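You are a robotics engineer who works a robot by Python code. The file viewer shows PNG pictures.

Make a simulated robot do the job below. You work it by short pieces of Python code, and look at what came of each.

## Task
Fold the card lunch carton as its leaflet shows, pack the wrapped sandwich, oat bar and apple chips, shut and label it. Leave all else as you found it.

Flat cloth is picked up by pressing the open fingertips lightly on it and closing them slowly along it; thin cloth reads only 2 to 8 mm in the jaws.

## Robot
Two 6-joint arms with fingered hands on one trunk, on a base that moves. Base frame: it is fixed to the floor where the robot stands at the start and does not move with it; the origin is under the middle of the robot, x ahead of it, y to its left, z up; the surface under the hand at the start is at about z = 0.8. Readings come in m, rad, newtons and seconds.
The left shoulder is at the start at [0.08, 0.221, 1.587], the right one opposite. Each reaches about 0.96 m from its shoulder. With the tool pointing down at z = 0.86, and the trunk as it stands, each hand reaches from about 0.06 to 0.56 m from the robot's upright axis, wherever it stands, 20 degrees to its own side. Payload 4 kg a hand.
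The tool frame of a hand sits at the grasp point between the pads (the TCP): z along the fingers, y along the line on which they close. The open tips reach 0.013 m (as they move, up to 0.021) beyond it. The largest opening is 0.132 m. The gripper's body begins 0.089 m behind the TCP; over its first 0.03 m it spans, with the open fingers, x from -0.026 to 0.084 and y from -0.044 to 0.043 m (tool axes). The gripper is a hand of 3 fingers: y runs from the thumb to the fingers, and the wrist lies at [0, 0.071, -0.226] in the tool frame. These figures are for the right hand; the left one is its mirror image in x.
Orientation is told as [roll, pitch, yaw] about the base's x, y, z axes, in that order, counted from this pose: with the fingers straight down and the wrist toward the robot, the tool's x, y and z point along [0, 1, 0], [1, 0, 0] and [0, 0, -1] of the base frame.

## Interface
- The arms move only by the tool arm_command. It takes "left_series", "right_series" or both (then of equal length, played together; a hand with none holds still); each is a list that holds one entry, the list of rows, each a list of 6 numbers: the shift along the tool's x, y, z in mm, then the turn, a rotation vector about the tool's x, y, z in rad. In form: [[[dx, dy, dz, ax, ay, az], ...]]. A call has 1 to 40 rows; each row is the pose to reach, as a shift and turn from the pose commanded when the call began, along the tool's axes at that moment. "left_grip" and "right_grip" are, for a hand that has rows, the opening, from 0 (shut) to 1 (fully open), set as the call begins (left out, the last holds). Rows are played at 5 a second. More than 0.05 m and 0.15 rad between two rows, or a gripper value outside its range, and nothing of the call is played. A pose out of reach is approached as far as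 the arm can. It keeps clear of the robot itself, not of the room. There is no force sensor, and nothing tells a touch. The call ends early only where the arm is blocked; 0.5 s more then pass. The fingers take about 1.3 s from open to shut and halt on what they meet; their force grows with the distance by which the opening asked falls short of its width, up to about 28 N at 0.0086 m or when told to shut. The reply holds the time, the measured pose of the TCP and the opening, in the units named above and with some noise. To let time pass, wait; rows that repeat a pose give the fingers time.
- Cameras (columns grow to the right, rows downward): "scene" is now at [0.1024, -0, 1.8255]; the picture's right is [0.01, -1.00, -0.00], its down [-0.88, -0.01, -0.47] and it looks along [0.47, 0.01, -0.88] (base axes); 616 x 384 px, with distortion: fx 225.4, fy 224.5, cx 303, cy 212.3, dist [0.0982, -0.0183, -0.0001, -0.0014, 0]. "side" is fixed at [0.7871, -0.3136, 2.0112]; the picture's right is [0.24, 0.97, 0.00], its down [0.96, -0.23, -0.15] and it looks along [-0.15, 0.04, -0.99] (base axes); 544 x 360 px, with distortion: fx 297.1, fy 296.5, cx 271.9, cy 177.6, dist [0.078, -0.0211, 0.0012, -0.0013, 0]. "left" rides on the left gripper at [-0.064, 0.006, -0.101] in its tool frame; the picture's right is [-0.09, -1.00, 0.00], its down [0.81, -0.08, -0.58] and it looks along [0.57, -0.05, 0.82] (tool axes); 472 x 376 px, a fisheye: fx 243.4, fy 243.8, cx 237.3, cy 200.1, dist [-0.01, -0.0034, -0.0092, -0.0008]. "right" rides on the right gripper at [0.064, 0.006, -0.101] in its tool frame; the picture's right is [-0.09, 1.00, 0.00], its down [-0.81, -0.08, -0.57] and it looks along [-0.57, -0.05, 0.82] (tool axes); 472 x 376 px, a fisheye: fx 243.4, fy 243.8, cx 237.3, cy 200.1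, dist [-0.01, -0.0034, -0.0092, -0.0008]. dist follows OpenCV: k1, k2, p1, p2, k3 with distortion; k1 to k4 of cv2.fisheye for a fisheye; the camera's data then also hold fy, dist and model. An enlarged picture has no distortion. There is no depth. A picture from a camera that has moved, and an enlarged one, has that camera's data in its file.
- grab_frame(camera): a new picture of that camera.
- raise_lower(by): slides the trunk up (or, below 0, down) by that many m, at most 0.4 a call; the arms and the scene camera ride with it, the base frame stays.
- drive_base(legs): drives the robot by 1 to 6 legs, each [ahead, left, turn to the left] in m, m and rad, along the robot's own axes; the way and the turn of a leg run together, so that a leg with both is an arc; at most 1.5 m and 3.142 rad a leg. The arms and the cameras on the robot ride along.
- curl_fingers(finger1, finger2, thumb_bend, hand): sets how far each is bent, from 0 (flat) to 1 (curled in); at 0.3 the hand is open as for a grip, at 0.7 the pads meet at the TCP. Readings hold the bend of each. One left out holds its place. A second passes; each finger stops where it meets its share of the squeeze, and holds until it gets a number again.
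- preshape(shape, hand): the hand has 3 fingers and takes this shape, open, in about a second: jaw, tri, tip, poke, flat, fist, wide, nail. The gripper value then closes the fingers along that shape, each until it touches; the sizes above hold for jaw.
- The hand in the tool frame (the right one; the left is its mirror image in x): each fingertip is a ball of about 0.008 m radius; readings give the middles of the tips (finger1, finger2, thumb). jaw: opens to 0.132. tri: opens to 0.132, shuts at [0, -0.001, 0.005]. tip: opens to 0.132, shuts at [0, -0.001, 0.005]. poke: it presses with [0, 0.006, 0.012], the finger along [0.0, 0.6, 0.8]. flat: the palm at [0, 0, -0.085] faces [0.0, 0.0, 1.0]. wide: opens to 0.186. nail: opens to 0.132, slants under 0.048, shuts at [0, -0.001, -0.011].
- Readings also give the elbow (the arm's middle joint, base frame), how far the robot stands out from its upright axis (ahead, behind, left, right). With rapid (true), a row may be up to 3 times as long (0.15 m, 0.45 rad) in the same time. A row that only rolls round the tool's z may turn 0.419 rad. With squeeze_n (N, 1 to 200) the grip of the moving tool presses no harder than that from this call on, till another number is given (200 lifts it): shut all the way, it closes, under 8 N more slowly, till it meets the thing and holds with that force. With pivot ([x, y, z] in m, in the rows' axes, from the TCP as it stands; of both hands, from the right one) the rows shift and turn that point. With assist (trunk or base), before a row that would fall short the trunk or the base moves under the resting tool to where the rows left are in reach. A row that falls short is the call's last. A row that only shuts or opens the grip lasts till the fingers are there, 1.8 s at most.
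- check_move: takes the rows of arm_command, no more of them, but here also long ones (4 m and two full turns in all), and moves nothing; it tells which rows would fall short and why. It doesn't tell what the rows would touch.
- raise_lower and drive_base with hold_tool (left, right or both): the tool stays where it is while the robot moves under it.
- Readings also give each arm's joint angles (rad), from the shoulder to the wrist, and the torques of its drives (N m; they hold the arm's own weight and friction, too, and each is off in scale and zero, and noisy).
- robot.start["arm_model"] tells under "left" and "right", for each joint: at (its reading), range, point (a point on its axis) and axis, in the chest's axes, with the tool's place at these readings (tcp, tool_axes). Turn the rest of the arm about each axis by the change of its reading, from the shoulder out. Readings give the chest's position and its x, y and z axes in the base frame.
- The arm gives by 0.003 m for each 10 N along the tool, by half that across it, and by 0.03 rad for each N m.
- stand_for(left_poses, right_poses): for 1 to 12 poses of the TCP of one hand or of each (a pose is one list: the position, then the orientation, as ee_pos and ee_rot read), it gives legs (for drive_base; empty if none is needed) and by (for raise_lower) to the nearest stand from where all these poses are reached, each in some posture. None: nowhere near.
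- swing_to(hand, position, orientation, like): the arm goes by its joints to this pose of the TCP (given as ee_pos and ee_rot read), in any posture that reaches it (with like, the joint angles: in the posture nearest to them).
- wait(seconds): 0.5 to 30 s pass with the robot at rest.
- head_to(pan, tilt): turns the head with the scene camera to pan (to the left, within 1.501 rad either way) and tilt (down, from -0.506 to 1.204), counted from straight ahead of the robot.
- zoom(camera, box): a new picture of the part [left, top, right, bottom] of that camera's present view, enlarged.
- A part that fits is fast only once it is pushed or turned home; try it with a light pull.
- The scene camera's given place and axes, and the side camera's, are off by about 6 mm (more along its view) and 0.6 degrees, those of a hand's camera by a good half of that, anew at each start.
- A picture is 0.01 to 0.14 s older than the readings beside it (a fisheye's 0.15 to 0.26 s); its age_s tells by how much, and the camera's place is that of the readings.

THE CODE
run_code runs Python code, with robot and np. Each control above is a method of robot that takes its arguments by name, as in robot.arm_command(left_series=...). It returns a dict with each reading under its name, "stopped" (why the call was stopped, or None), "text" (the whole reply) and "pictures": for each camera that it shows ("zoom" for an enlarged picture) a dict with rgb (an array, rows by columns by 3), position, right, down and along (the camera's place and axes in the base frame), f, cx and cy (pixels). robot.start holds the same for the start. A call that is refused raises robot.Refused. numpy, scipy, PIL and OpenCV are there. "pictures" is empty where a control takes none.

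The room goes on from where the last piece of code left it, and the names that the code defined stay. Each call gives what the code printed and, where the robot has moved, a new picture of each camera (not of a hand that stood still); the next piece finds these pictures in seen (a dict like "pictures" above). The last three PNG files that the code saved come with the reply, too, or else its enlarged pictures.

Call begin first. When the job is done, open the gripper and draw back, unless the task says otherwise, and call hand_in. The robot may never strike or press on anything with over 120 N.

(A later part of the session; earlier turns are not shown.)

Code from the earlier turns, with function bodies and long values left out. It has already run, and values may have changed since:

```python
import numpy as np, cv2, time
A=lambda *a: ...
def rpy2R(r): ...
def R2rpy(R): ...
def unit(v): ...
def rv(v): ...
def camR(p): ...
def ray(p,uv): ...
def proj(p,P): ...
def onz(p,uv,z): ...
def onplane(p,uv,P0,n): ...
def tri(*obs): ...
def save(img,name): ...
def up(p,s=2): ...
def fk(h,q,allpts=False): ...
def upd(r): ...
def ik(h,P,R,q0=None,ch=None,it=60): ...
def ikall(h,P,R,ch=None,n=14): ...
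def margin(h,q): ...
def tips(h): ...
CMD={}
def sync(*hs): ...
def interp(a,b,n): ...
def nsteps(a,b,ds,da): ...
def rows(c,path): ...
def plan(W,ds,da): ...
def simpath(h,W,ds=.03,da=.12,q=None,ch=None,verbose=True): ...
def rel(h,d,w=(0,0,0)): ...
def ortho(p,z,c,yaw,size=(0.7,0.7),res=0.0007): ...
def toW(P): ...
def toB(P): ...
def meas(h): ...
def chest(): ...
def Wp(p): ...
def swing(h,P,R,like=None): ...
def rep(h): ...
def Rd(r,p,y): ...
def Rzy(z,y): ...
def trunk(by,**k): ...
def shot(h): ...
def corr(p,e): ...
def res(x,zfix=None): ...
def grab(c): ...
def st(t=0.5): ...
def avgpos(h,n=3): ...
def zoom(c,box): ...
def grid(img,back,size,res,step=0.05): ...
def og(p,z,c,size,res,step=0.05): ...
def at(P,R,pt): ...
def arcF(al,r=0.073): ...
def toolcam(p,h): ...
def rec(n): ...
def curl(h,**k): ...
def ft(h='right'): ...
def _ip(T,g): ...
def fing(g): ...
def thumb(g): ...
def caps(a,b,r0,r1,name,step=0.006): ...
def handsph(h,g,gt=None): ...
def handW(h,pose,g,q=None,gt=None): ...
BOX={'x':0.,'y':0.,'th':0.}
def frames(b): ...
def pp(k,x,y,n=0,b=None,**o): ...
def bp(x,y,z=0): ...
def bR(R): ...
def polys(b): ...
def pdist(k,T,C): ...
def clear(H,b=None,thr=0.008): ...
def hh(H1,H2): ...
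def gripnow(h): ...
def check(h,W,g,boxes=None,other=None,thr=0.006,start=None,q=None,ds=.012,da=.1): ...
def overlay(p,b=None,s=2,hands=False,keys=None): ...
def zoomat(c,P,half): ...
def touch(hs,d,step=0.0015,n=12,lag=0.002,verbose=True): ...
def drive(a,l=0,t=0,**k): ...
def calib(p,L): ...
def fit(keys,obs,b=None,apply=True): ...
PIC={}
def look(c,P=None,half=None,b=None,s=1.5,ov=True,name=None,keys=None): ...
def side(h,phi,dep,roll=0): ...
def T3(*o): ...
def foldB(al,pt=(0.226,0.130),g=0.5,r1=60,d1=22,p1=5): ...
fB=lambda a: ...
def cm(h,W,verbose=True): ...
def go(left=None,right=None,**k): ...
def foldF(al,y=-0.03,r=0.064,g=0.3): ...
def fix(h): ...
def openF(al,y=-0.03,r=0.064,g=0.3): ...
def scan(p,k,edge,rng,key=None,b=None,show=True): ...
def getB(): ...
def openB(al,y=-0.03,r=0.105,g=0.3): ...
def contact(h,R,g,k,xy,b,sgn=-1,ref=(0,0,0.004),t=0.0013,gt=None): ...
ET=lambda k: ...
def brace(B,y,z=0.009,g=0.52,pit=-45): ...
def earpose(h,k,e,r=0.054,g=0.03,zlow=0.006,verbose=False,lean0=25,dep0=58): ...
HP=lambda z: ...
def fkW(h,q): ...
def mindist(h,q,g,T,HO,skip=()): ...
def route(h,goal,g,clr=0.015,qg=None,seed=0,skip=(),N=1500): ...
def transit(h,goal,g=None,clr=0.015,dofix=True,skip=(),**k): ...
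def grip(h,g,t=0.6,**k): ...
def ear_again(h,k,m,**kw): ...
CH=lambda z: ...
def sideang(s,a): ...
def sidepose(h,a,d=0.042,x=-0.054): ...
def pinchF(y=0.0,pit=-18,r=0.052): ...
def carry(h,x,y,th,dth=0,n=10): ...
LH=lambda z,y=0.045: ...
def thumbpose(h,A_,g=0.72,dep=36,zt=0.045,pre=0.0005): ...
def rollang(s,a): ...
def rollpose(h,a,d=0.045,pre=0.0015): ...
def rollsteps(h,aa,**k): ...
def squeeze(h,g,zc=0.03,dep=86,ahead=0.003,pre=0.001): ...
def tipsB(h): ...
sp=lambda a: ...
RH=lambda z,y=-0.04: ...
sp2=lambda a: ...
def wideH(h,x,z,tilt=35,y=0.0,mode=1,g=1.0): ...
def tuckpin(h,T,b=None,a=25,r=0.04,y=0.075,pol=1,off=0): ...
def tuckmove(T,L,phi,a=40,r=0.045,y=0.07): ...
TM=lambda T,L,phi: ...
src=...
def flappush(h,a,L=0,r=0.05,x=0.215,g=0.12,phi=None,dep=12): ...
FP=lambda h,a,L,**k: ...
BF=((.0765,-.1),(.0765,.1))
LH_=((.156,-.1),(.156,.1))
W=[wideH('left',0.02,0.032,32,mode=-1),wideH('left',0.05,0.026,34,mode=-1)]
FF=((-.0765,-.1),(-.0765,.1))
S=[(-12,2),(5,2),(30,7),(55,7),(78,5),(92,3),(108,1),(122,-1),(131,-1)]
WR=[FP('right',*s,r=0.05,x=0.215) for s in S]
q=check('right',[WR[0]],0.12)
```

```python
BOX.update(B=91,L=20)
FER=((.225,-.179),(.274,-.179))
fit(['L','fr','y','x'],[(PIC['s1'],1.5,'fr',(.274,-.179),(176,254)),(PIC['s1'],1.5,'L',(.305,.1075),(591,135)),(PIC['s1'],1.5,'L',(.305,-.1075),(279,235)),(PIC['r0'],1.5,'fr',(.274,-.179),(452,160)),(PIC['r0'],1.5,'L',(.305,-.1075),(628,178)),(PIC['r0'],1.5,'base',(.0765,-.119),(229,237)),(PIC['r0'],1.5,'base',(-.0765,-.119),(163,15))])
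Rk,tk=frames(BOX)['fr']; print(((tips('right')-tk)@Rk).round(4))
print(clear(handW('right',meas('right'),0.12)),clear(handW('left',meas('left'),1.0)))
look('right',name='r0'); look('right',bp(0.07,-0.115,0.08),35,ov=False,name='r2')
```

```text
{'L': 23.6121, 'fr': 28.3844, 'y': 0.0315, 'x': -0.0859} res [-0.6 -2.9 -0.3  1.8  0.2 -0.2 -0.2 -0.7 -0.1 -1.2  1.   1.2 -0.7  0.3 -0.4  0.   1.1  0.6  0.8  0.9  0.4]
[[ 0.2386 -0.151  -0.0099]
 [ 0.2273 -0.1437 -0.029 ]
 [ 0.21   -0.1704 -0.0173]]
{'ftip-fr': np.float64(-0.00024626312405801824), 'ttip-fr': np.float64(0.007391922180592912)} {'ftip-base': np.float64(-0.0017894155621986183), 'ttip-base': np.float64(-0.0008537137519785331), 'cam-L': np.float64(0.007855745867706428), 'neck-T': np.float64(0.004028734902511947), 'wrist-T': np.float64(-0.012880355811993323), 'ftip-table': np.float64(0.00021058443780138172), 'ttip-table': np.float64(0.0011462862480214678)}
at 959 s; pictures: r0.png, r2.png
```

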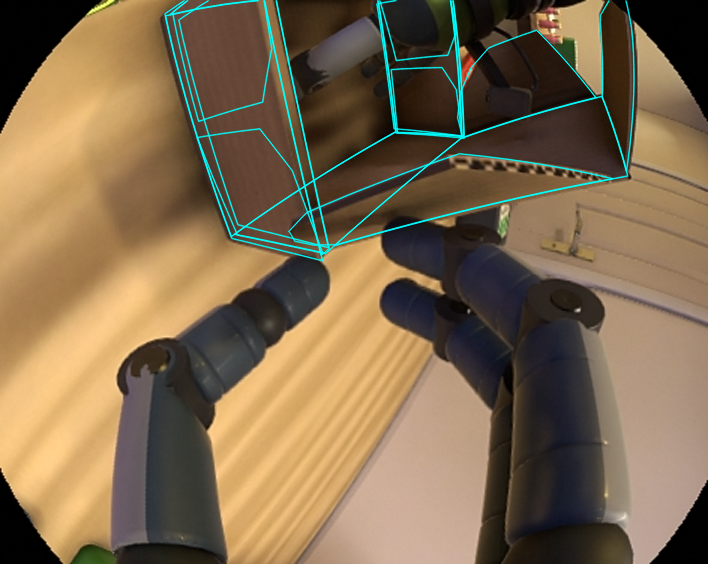

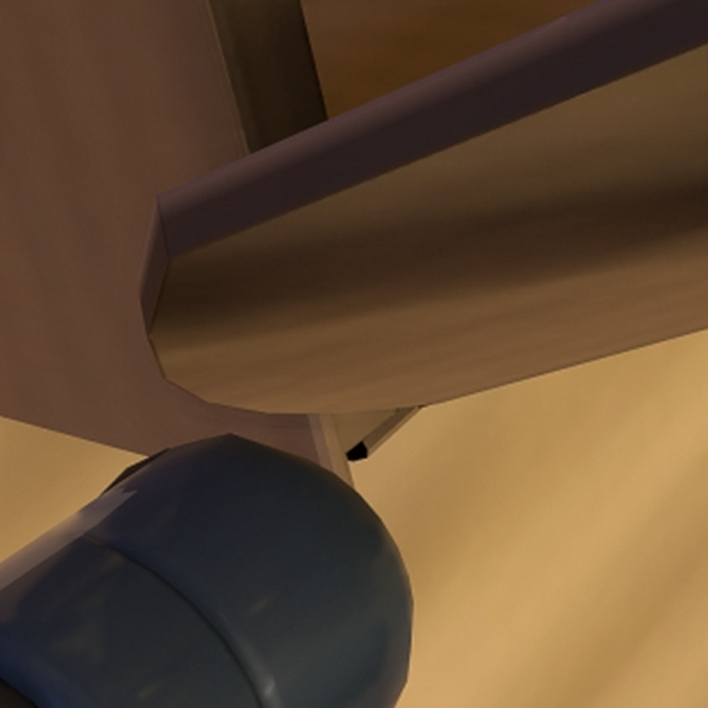

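```python
def FP2(h,a,L,x=0.234,r=0.045):
    m=1 if h=='left' else -1; k='f'+h[0]
    R=bR(side(h,np.interp(a,[0,60,130],[4,8,26]),np.interp(a,[0,60,120],[35,32,20])))
    return at(pp(k,x,m*(0.1075+r),-0.0097,**{k:a,'L':L}),R,fing(0.12)+A(-m*0.012,0,0))
S=[(45,17),(62,12),(78,8),(92,5)]
W=[FP2('right',*s) for s in S]
print((W[0][0]-CMD['right'][0]).round(4))
check('right',W,0.12,boxes=[{'fr':s[0],'L':s[1]} for s in S],thr=0.012)
go(right=W,ds=0.005); st(.5); BOX.update(fr=92,L=5)
look('right',name='r0'); look('side',bp(0.04,0.0,0.1),50,name='s1')
```

```text
[-0.0002  0.0037  0.0004]
right ikerr 0.0000 margin 0.57 jump 0.06 q [ 0.08  0.06  0.    1.37  0.42 -1.33 -1.38] hands 84 ftip/cam {'fmid-fr': '10@1', 'ftip-fr': '1@0'}
right pos [-0.0663 -0.1056  0.1436] rpy [  0.6 -64.6  68.4] err mm [ 0.6 -5.1  2.5] ang [0.005 0.003 0.   ] w 0.0167
at 962 s; pictures: scene, right, side, r0.png, s1.png
```

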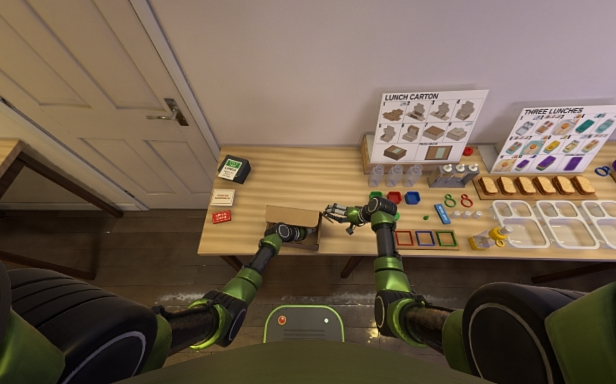

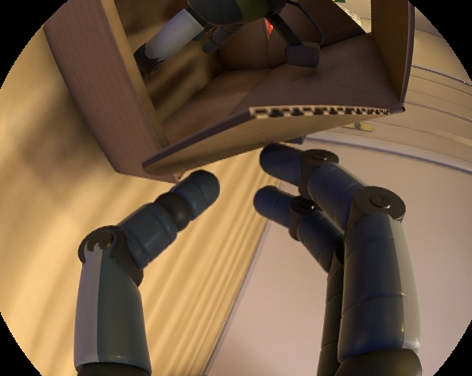

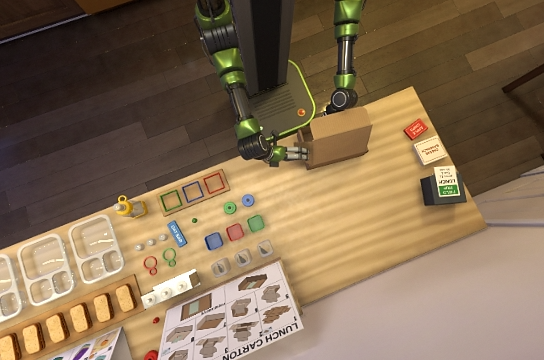

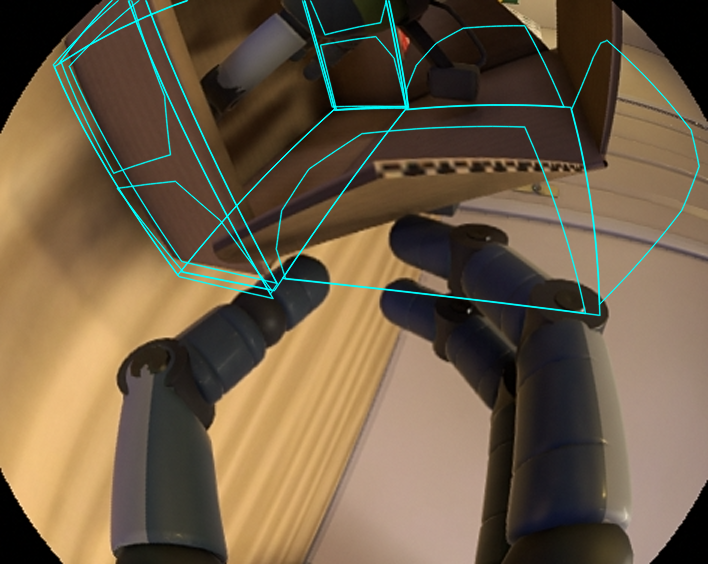

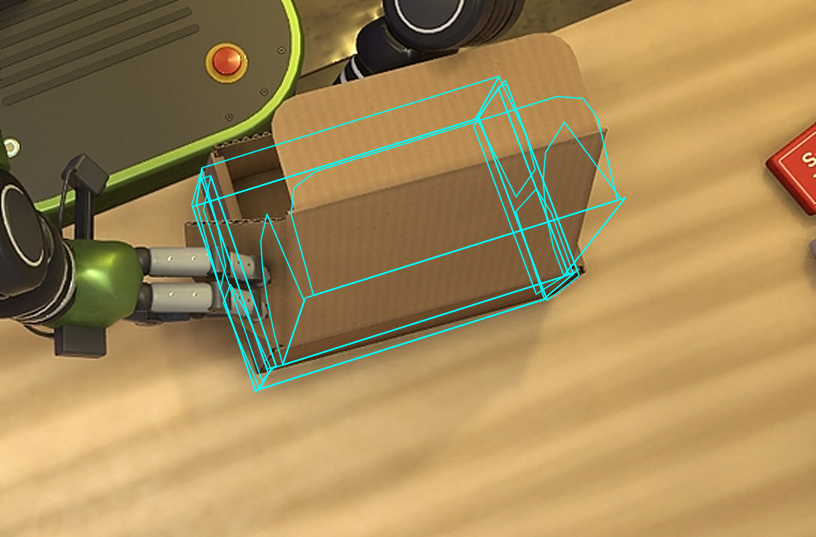

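```python
go(right=[rel('right',(0.012,-0.02,0)),rel('right',(0.05,-0.04,0.0)),rel('right',(0.085,-0.06,0.01))],ds=0.01); st(1)
BOX.update(fr=10,L=5,th=-7,x=-0.09,y=0.04)
go(right=at(bp(0.08,-0.24,0.17),bR(side('right',0,30)),(0,0,0))); st(.5)
look('left',name='l1'); look('right',name='r1'); look('side',bp(0.04,0.0,0.1),50,name='s1')
```

```text
right pos [ 0.0185 -0.1589  0.1532] rpy [  0.6 -64.4  68.6] err mm [0.4 1.6 2.1] ang [0.002 0.004 0.005] w 0.0159
right pos [-0.0401 -0.2095  0.1739] rpy [  0.5 -60.   82.6] err mm [-0.3 -1.5  3.9] ang [0.001 0.004 0.001] w 0.0159
at 968 s; pictures: scene, right, side, l1.png, r1.png, s1.png
```

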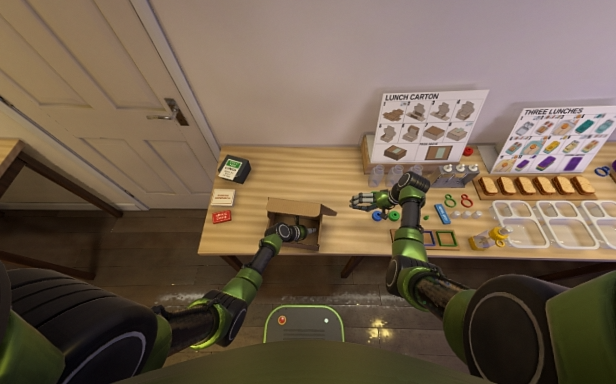

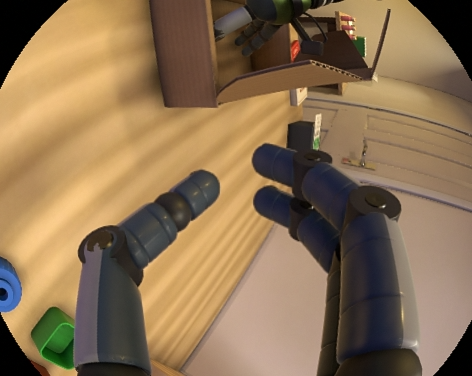

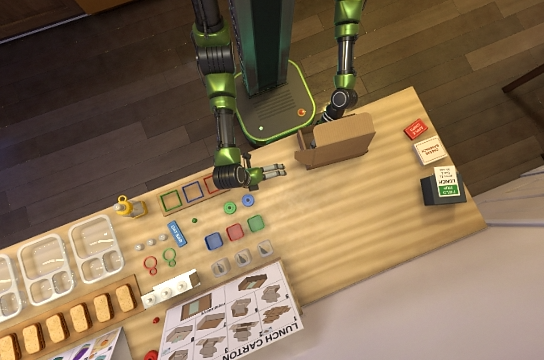

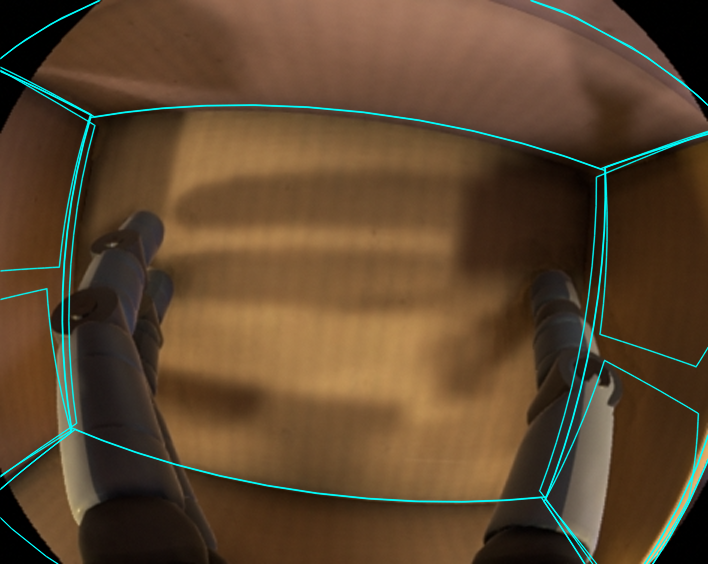

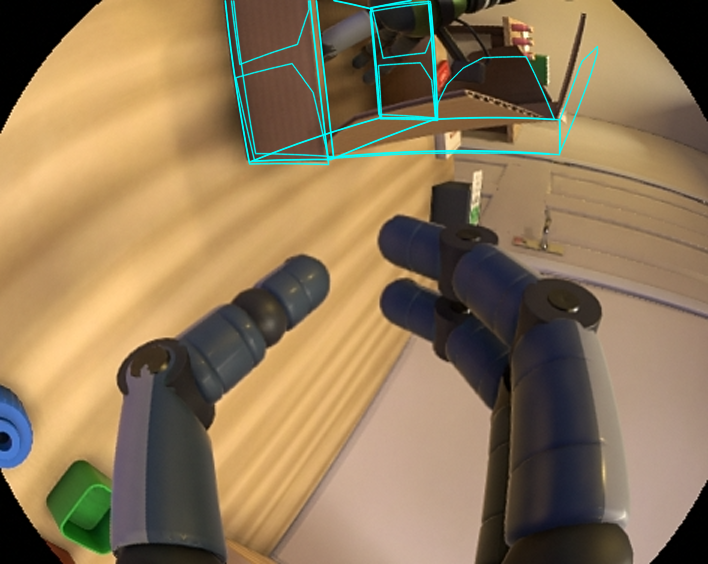

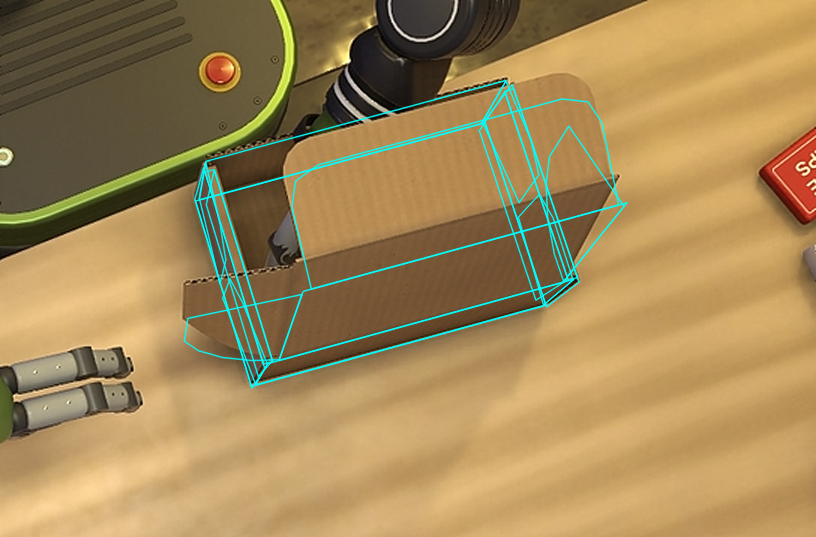

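```python
BOX.update(L=13,fr=22)
fit(['x','y','th','L','fr'],[(PIC['s1'],1.5,'fr',(.274,-.179),(184,284)),(PIC['s1'],1.5,'L',(.305,.1075),(619,176)),(PIC['s1'],1.5,'L',(.305,-.1075),(298,262)),(PIC['r1'],1.5,'fr',(.274,-.179),(466,93)),(PIC['r1'],1.5,'L',(.305,-.1075),(560,116)),(PIC['r1'],1.5,'base',(.0765,-.119),(248,160)),
 (PIC['l1'],1.5,'base',BF,(200,111)),(PIC['l1'],1.5,'base',BF,(480,134)),(PIC['l1'],1.5,'base',FF,(300,492)),(PIC['l1'],1.5,'base',FF,(480,501))])
src+='''
def flappin(h,f,L,fh,a=35,r=0.05,x=0.24):
    m=1 if h=='left' else -1; k='f'+h[0]
    Rk=frames({**BOX,k:fh,'L':L})[k][0]; a=np.radians(a)
    R=Rzy(Rk@A(-np.sin(a),-m*np.cos(a),0),-Rk[:,2])
    return at(pp(k,x,m*(0.1075+r),**{k:f,'L':L}),R,(0,-0.0005,0.0045))
'''
open('lib8.py','w').write(src); exec(src)
for a in(10,25,40):
    print(a,[[q.round(2).tolist() for q in ikall('right',*flappin('right',f,L,fh,a=a),n=8) if q[5]<0] for f,L,fh in((BOX['fr'],BOX['L'],BOX['fr']),(50,0,50),(95,0,70))])
```

```text
{'x': -0.0907, 'y': 0.0427, 'th': -7.235, 'L': 12.266, 'fr': 16.4747} res [-0.5 -0.7 -0.  -0.8  0.1  0.2 -0.8 -0.8 -0.  -0.   0.3  1.3  1.9 -0.4 -2.2  0.   1.5  1.3  1.7 -0.4 -0.2 -1. ]
10 [[[0.29, 0.39, 0.0, 0.57, 1.05, -1.87, -0.86]], [[0.19, -0.09, 0.0, 1.21, 1.49, -1.43, -0.34]], [[-0.19, -0.24, 0.0, 1.35, 1.88, -0.79, -0.43]]]
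25 [[[0.25, 0.2, 0.0, 1.05, 0.98, -1.87, -0.46]], [[0.15, -0.13, 0.0, 1.44, 1.28, -1.4, 0.06]], [[-0.19, -0.27, 0.0, 1.57, 1.39, -0.75, 0.21]]]
40 [[[0.18, 0.12, 0.0, 1.3, 0.86, -1.86, -0.15]], [[0.08, -0.11, 0.0, 1.57, 1.06, -1.45, 0.43]], [[-0.2, -0.24, 0.0, 1.69, 1.01, -0.9, 0.76]]]
at 968 s; pictures: none, as the robot has not moved
```

```python
S=[(16.5,12.3,22),(22,1,35),(40,0,52),(60,0,66),(80,0,76),(98,0,82)]
W=[flappin('right',*s,a=25,r=0.048,x=0.236) for s in S]
pre=(W[0][0]-0.06*W[0][1][:,2],W[0][1])
q=[x for x in ikall('right',*pre) if x[5]<0][0]; print(q.round(2))
q=check('right',W[:1],0.35,start=pre,q=q,thr=0.012)
check('right',W[1:],0.03,boxes=[{'fr':s[0],'L':s[1]} for s in S[1:]],start=W[0],q=q,thr=0.015)
grip('right',0.35); transit('right',pre,0.35)
go(right=W[0],ds=0.012); st(.3); grip('right',0.1,0.3); grip('right',0.0,0.5,squeeze_n=20)
go(right=W[1:4],ds=0.005,da=0.06); st(.5); BOX.update(fr=60,L=0)
look('right',name='r1'); look('side',bp(0.04,0.0,0.1),50,name='s1')
```

```text
[ 0.39  0.08  0.    1.24  1.   -1.95 -0.42]
right ikerr 0.0000 margin 0.09 jump 0.03 q [ 0.25  0.15  0.    1.09  1.04 -1.8  -0.42] hands 85 ttip/palm {}
right ikerr 0.0000 margin 0.23 jump 0.18 q [-0.38 -0.28  0.    1.56  1.44 -0.37  0.29] hands 24 tprox/neck {'fmid-fr': '5@0', 'ftip-fr': '-7@0', 'ttip-fr': '-8@2', 'tmid-fr': '1@4'}
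right pos [-0.1008 -0.1668  0.1778] rpy [ 70.2 -12.5 -29.7] err mm [-0.1 -1.2  1. ] ang [ 0.    -0.004  0.002] w 0.0466
  q [ 0.39  0.07  0.    1.25  1.   -1.96 -0.42] 14 rows
right pos [-0.0689 -0.1207  0.1578] rpy [ 70.2 -12.5 -29.7] err mm [ 0.  -1.8  1. ] ang [ 0.    -0.004  0.002] w 0.0466
Traceback (most recent call last):
  File "code152", line 8, in <module>
    go(right=W[0],ds=0.012); st(.3); grip('right',0.1,0.3); grip('right',0.0,0.5,squeeze_n=20)
                             ~~^^^^
  File "code17", line 1, in st
    def st(t=0.5): return upd(robot.wait(seconds=t))
                              ~~~~~~~~~~^^^^^^^^^^^
Refused: 0.3 is not a number from 0.5 to 30
at 977 s; pictures: scene, right, side
```

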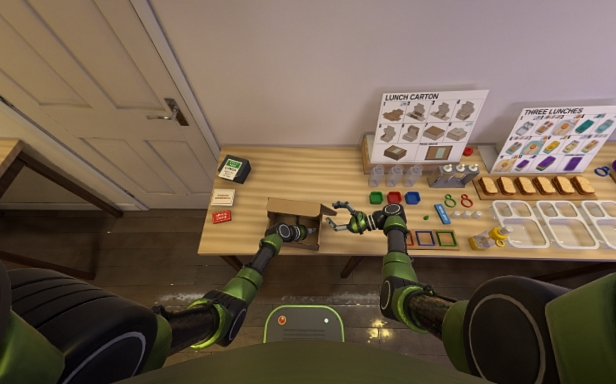

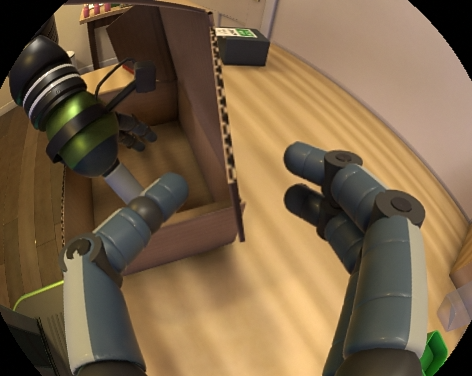

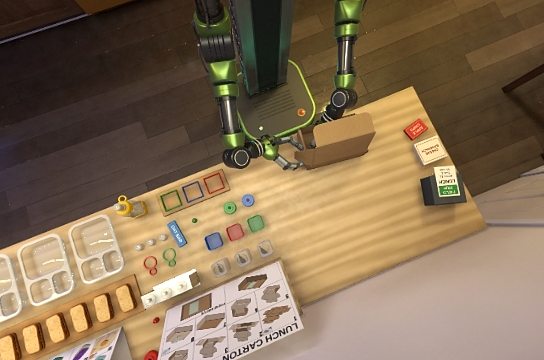

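```python
def st(t=0.5): return upd(robot.wait(seconds=max(t,0.5)))
grip('right',0.1,0.5); grip('right',0.0,0.5,squeeze_n=20)
go(right=W[1:4],ds=0.005,da=0.06); st(.5); BOX.update(fr=60,L=0)
look('right',name='r1'); look('side',bp(0.04,0.0,0.1),50,name='s1')
```

```text
right pos [-0.0789 -0.0956  0.1614] rpy [ 66.1  -0.7 -73.3] err mm [ 0.3 -2.1 -0.2] ang [-0.004 -0.005 -0.002] w 0.0007
at 985 s; pictures: scene, right, side, r1.png, s1.png
```

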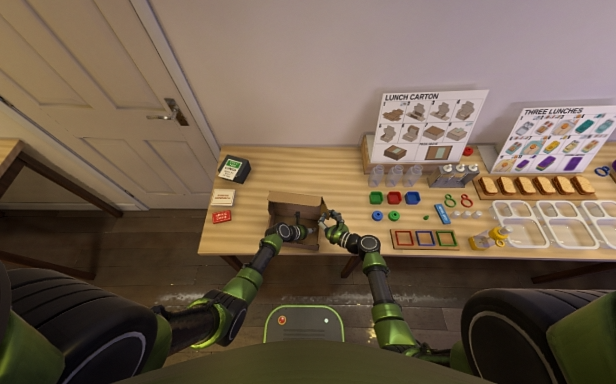

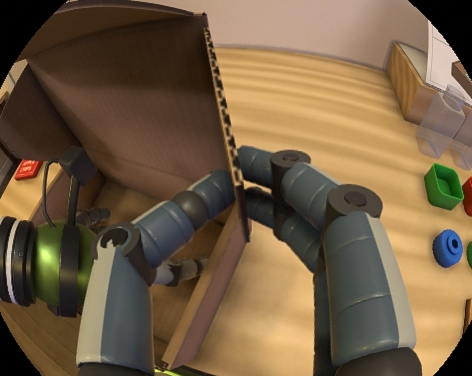

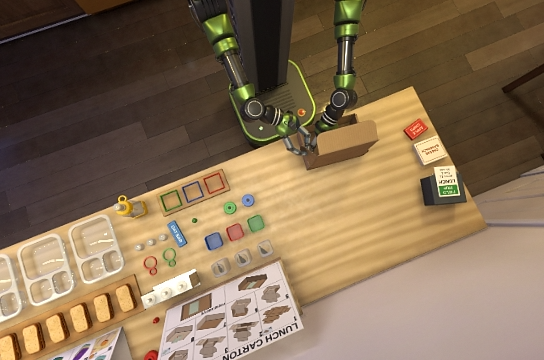

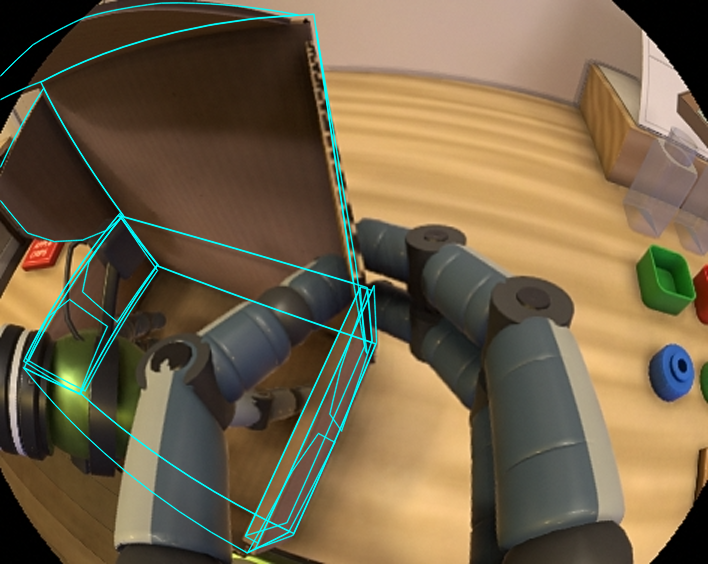

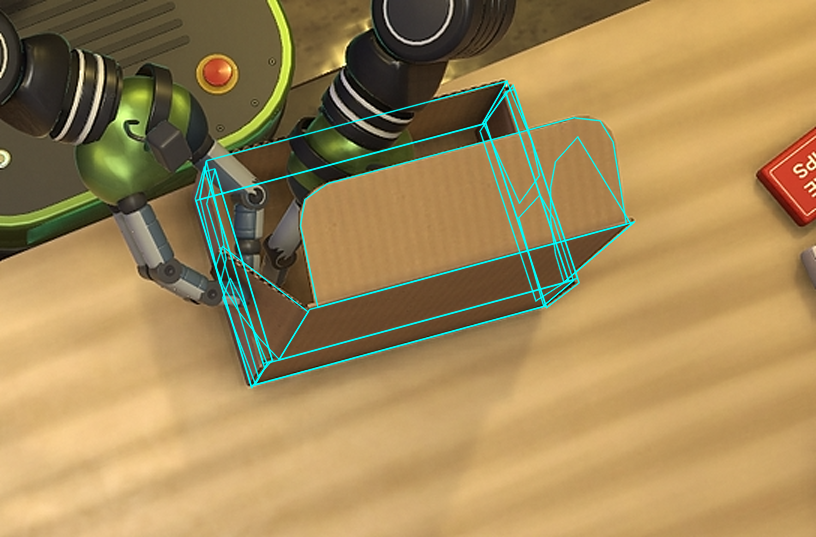

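```python
go(right=W[4:6],ds=0.005,da=0.06); st(.7)
go(right=[W[4],flappin('right',66,1,66,a=25,r=0.048,x=0.236)],ds=0.006,da=0.06)
grip('right',0.3,0.6,squeeze_n=200); BOX.update(fr=64,L=3)
w=(CMD['right'][0]-0.065*CMD['right'][1][:,2],CMD['right'][1]); check('right',w,0.3)
go(right=w,ds=0.015); grip('right',0.12)
w=FP2('right',40,4,x=0.23,r=0.05); w=(w[0]+A(0,-0.015,0),w[1])
transit('right',w,0.12,clr=0.012)
look('right',name='r1'); look('side',bp(0.04,0.0,0.1),50,name='s1')
```

```text
right pos [-0.0817 -0.0643  0.1617] rpy [ 66.1  -0.2 -89.6] err mm [-0.2 -3.2  0.2] ang [-0.001 -0.002 -0.007] w 0.0
right pos [-0.0813 -0.0883  0.1612] rpy [ 67.2  -0.9 -73. ] err mm [0.9 0.3 0.5] ang [ 0.001 -0.007  0.005] w 0.0003
right ikerr 0.0000 margin 0.73 jump 0.04 q [ 0.03 -0.42  0.    1.72  1.36 -1.02  0.14] hands 48 tprox/neck {}
right pos [-0.1387 -0.1052  0.189 ] rpy [ 66.9  -0.7 -73.1] err mm [0.9 0.2 2.7] ang [ 0.002 -0.001  0.003] w 0.0402
right pos [-0.0576 -0.1451  0.1414] rpy [ -0.2 -57.   76. ] err mm [-0.  -1.1 -0. ] ang [-0.    -0.002 -0.005] w 0.0162
  q [ 0.15  0.14  0.    1.34  0.3  -1.45 -1.51] 26 rows
at 1002 s; pictures: scene, right, side, r1.png, s1.png
```

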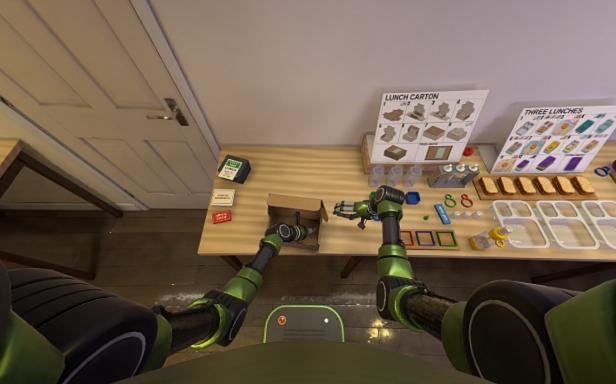

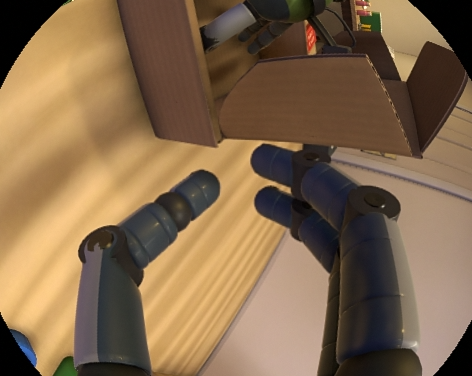

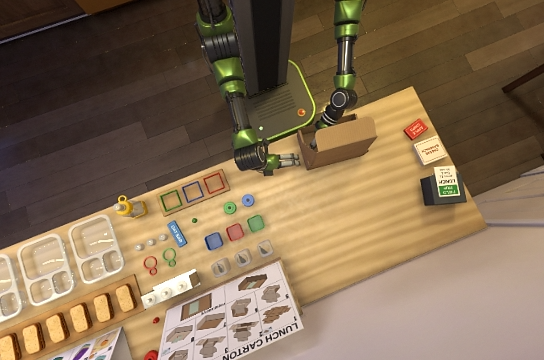

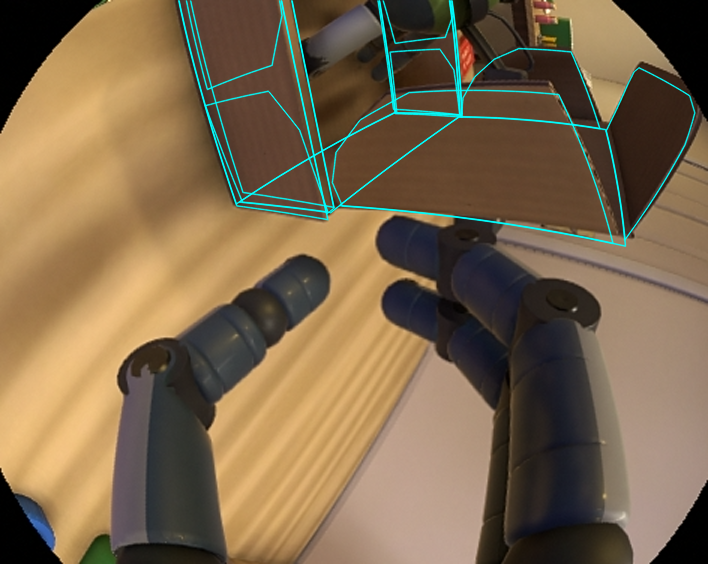

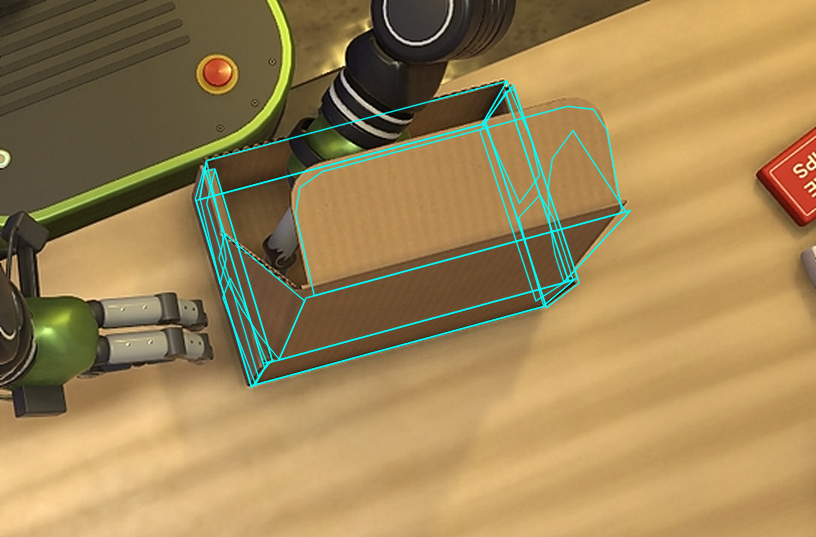

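```python
BOX.update(fr=61,L=5)
S=[(52,5),(62,5),(78,4),(92,2),(108,0),(120,0),(131,0)]
W=[FP2('right',*s,x=0.228,r=0.053) for s in S]
check('right',W,0.12,boxes=[{'fr':max(61,s[0]),'L':s[1]} for s in S],thr=0.012)
print(clear(handW('left',meas('left'),1.0),{**BOX,'fr':133,'L':0},0.03))
go(right=W[:4],ds=0.006); st(.5); BOX.update(fr=92,L=2)
look('right',name='r0')
```

```text
right ikerr 0.0000 margin 0.56 jump 0.08 q [-0.04 -0.05  0.    1.43  0.47 -1.11 -1.11] hands 39 ftip/cam {'ftip-fr': '-6@6', 'fmid-fr': '7@6', 'ttip-fr': '10@6'}
{'fmid-base': np.float64(0.018927137827000687), 'ftip-base': np.float64(-0.0026381106319458532), 'tmid-base': np.float64(0.021571915160618953), 'ttip-base': np.float64(-0.0014040974368738825), 'fprox-F': np.float64(0.02622911927254899), 'palm-F': np.float64(0.022053608765029806), 'neck-F': np.float64(0.025688826044524514), 'box-F': np.float64(0.009363921359702113), 'tprox-eFr': np.float64(0.028764690359411097), 'tmid-eFr': np.float64(0.0276112587036373), 'ttip-eFr': np.float64(0.0281112587036373), 'tmid-eBr': np.float64(0.025047797084843067), 'ttip-eBr': np.float64(0.019545674989839765), 'cam-fr': np.float64(0.02241024565958191), 'tprox-or': np.float64(0.02680534519535203), 'tmid-or': np.float64(0.023263910621190362), 'ttip-or': np.float64(0.018722476047028695), 'tprox-sr': np.float64(0.02664940085274552), 'tmid-sr': np.float64(0.027752814005315127), 'tprox-ir': np.float64(0.01980534519535206), 'tmid-ir': np.float64(0.016263910621190383), 'ttip-ir': np.float64(0.011722476047028706), 'fmid-table': np.float64(0.02092713782700069), 'ftip-table': np.float64(-0.0006381106319458532), 'tmid-table': np.float64(0.023571915160618954), 'ttip-table': np.float64(0.0005959025631261175)}
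right pos [-0.0805 -0.0901  0.137 ] rpy [ -0.3 -64.5  66.6] err mm [ 0.3 -0.9 -0.4] ang [ 0.    -0.002 -0.003] w 0.0168
at 1006 s; pictures: scene, right, side, r0.png
```

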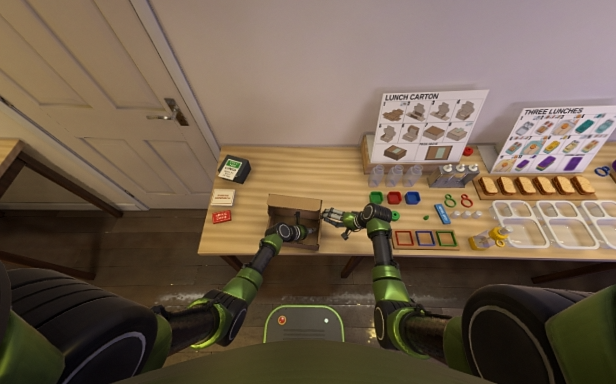

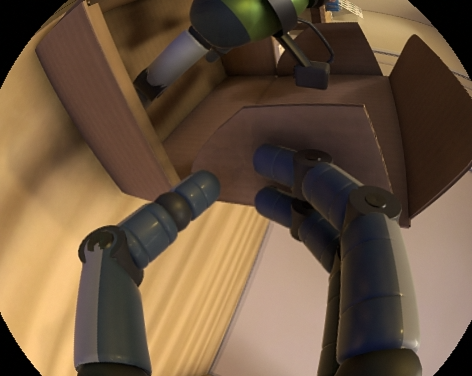

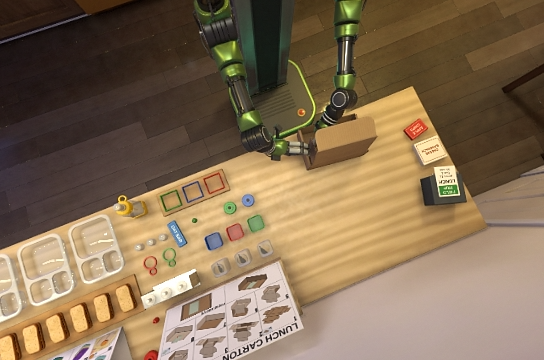

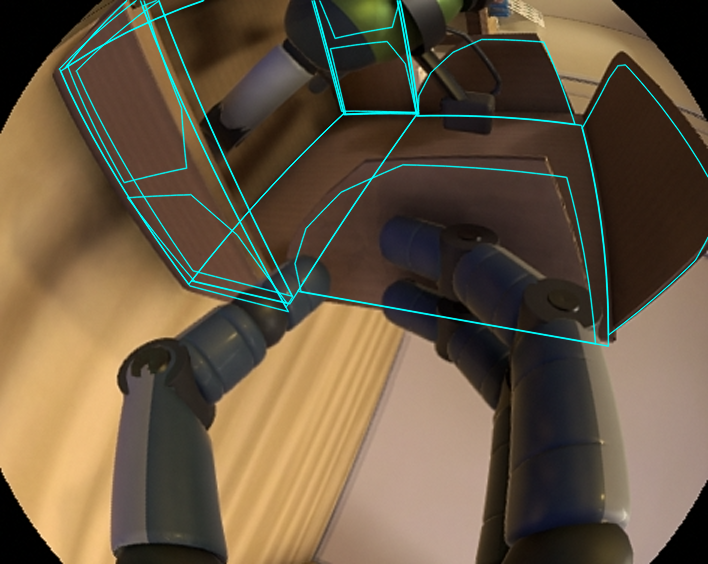

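```python
W=[FP('right',a,L,r=0.044,x=0.222) for a,L in((106,1),(118,1),(130,1))]
go(right=W,ds=0.006); st(1.0); BOX.update(fr=130,L=1)
look('right',name='r0')
go(right=[W[0],FP('right',90,2,r=0.046,x=0.222),FP('right',72,2,r=0.046,x=0.222)],ds=0.008); BOX.update(fr=92,L=3)
VR=at(bp(-0.02,-0.16,0.16),bR(side('right',55,35)),(0,0,0))
check('right',VR,0.12,thr=0.012); go(right=VR); st(1)
look('right',pp('fr',0.23,-0.14),90,name='r1')
```

```text
right pos [-0.0794 -0.0586  0.1463] rpy [  0.3 -70.1  54. ] err mm [-1.8 -2.3  0.1] ang [ 0.002  0.001 -0.008] w 0.016
right pos [-0.0744 -0.1061  0.1459] rpy [ -0.5 -60.7  71.4] err mm [ 0.8  0.9 -0.5] ang [ 0.004 -0.006 -0.006] w 0.016
right ikerr 0.0000 margin 0.61 jump 0.15 q [-0.17 -0.3   0.    1.86  0.09 -1.31 -0.33] hands 82 ftip/palm {}
right pos [-0.1303 -0.1146  0.1595] rpy [  0.  -55.2  27.8] err mm [ 0.4 -1.1 -0.5] ang [ 0.001 -0.003  0.   ] w 0.016
at 1014 s; pictures: scene, right, side, r0.png, r1.png
```

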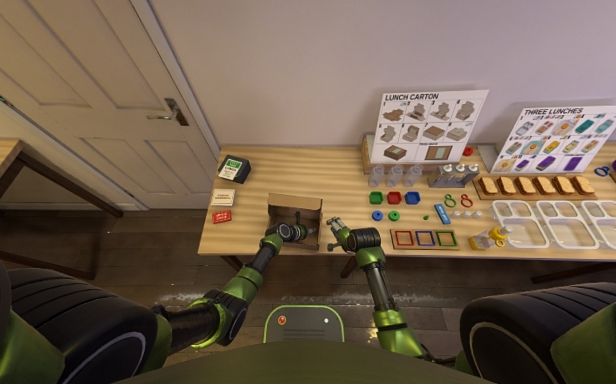

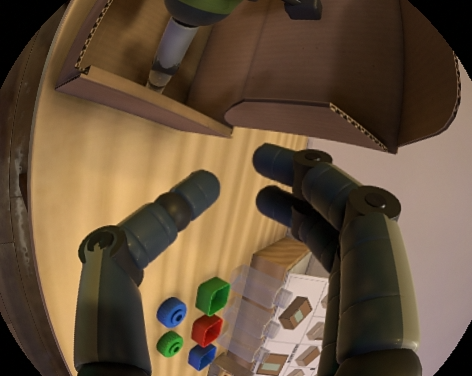

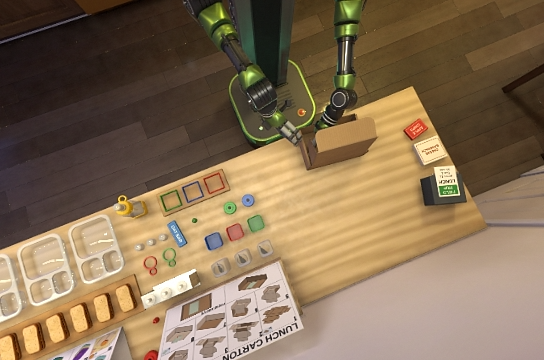

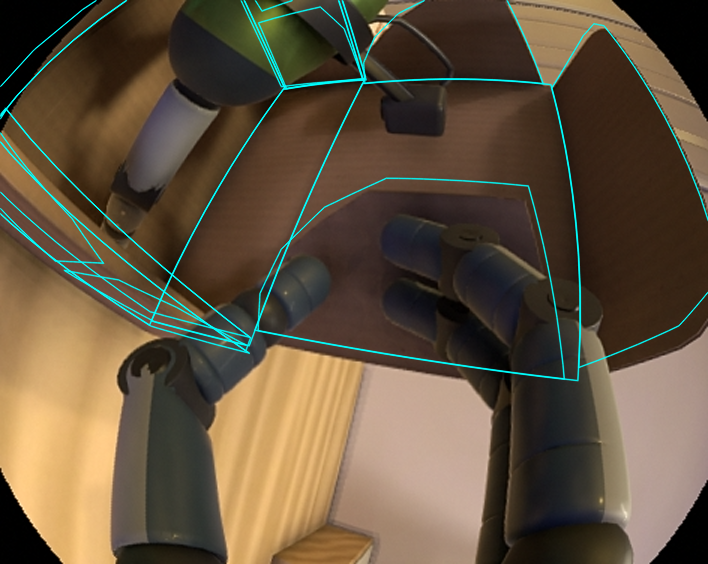

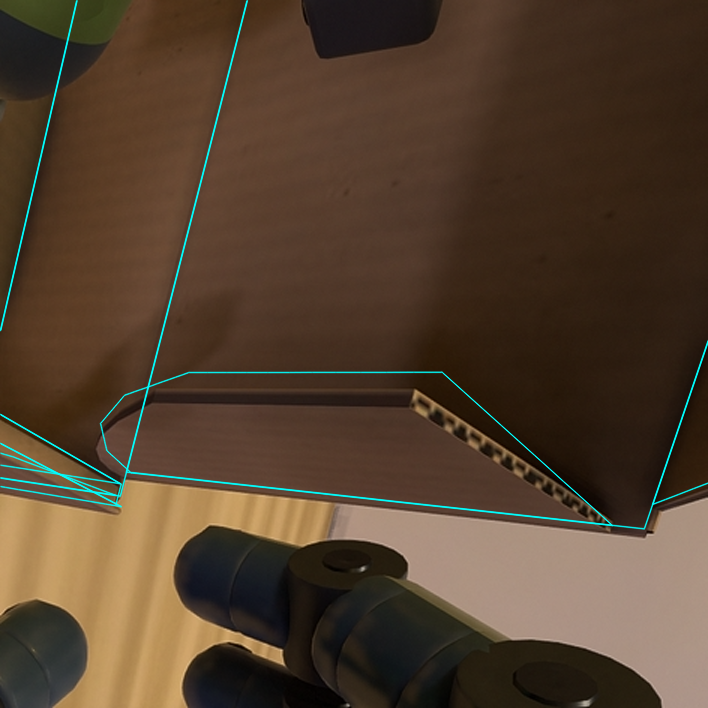

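```python
fit(['y','L','fr'],[(PIC['r1'],1.5,'fr',(.274,-.179),(413,398)),(PIC['r1'],1.5,'fr',FER,(170,396)),(PIC['r1'],1.5,'L',(.305,-.1075),(647,532)),(PIC['r1'],1.5,'or',(.078,-.198),(120,511))])
d=93-BOX['fr']; print(d)
Wf=[FP('right',a,2,r=0.046,x=0.222) for a in(75,90,110,122,min(137,129+d))]
go(right=Wf[0]); go(right=Wf[1:],ds=0.006); st(1.0)
go(right=[Wf[2],Wf[1],Wf[0]],ds=0.008); go(right=VR); st(1); BOX['fr']=93
look('right',pp('fr',0.23,-0.14),90,name='r1')
```

```text
{'y': 0.041, 'L': 4.6414, 'fr': 88.9162} res [ 0.  -0.   0.1 -0.   0.   0.  -0.9  0.  -0.   0. ]
4.0837999999999965
right pos [-0.0764 -0.1058  0.1458] rpy [ -0.4 -61.1  70.9] err mm [ 0.4  0.5 -0.5] ang [ 0.    -0.004  0.002] w 0.016
right pos [-0.0816 -0.0557  0.1443] rpy [  0.5 -70.2  54.1] err mm [-2.3 -1.2 -1. ] ang [ 0.004  0.    -0.003] w 0.0154
right pos [-0.0761 -0.1077  0.1462] rpy [ -0.3 -61.   70.6] err mm [ 0.7 -1.4 -0.1] ang [-0.001 -0.003 -0.003] w 0.0152
right pos [-0.1316 -0.1138  0.1606] rpy [  0.4 -55.2  27.2] err mm [-0.9 -0.3  0.6] ang [ 0.005 -0.001 -0.004] w 0.0152
at 1025 s; pictures: scene, side, r1.png
```

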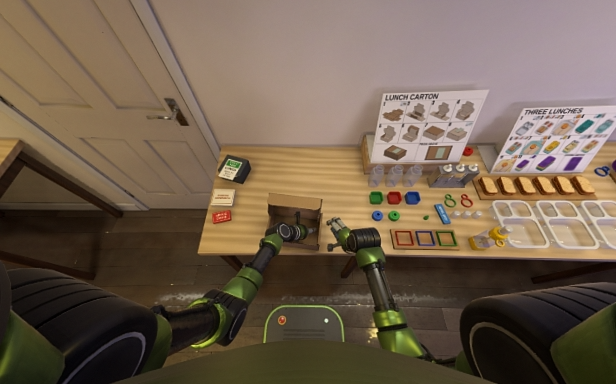

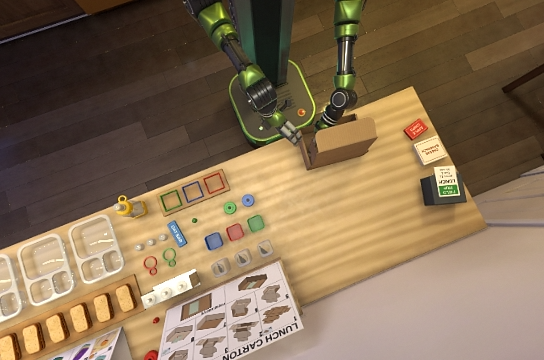

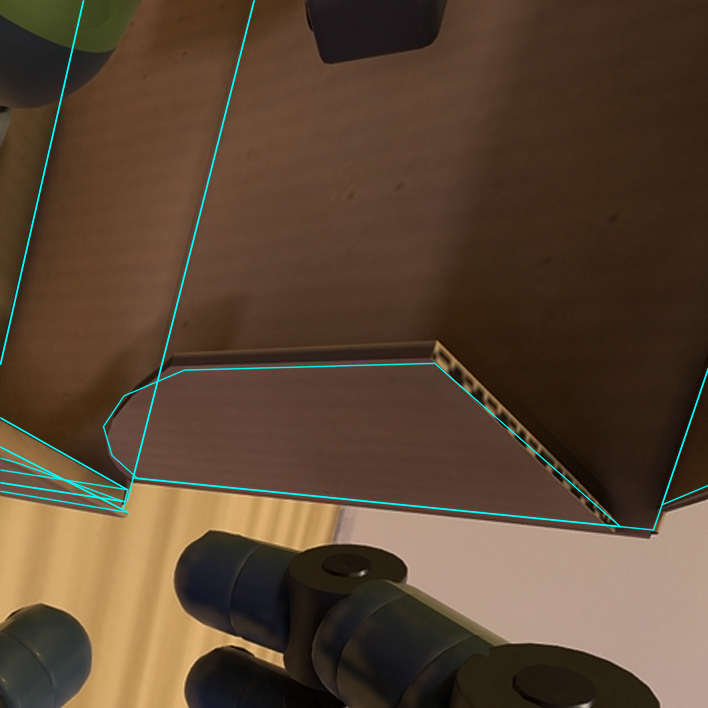

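```python
BOX.update(fr=94.5,L=4)
go(left=rel('left',(0,0,0.022)),ds=0.006)
W=[wideH('left',-0.025,0.07,25,y=-0.005),wideH('left',-0.06,0.12,25)]
check('left',W,1.0,thr=0.012)
go(left=W,ds=0.02)
go(right=at(bp(-0.06,-0.22,0.18),bR(side('right',40,50)),(0,0,0)))
trunk(-0.06,hold_tool='both')
V1=(A(-0.01,0.36,0.15),rv([0,-np.radians(30),0])@Rd(0,0,90))
transit('left',V1,1.0,clr=0.025)
p=look('left',ov=False,name='l1'); look('side',A(0.1,0.39,0.03),55,ov=False,name='s1')
```

```text
left pos [-0.0801  0.026   0.0296] rpy [-29.8  -2.4  85.8] err mm [ 0.1  1.  -0.3] ang [ 0.002  0.002 -0.003] w 0.1309
left ikerr 0.0000 margin 0.83 jump 0.06 q [-0.29 -0.22  0.    1.74  0.7  -1.14  1.33] hands 76 palm/ftip {'cam-T': '8@1'}
left pos [-0.151   0.0492  0.1254] rpy [-24.7  -1.9  78.2] err mm [1.1 0.4 1.3] ang [ 0.001  0.004 -0.007] w 0.1309
right pos [-0.1772 -0.1697  0.1786] rpy [  0.3 -40.4  42.4] err mm [ 0.7 -0.  -1.4] ang [ 0.008 -0.002 -0.003] w 0.0152
chest [-0.593  -0.0048  0.7026]
left pos [-0.0103  0.3613  0.1502] rpy [-30.    0.1  90.2] err mm [-0.3  1.3  0.2] ang [-0.001 -0.     0.003] w 0.1309
  q [ 0.51  0.17  0.    1.54  0.85 -1.63  0.96] 36 rows
at 1041 s; pictures: scene, right, left, side, l1.png, s1.png
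```

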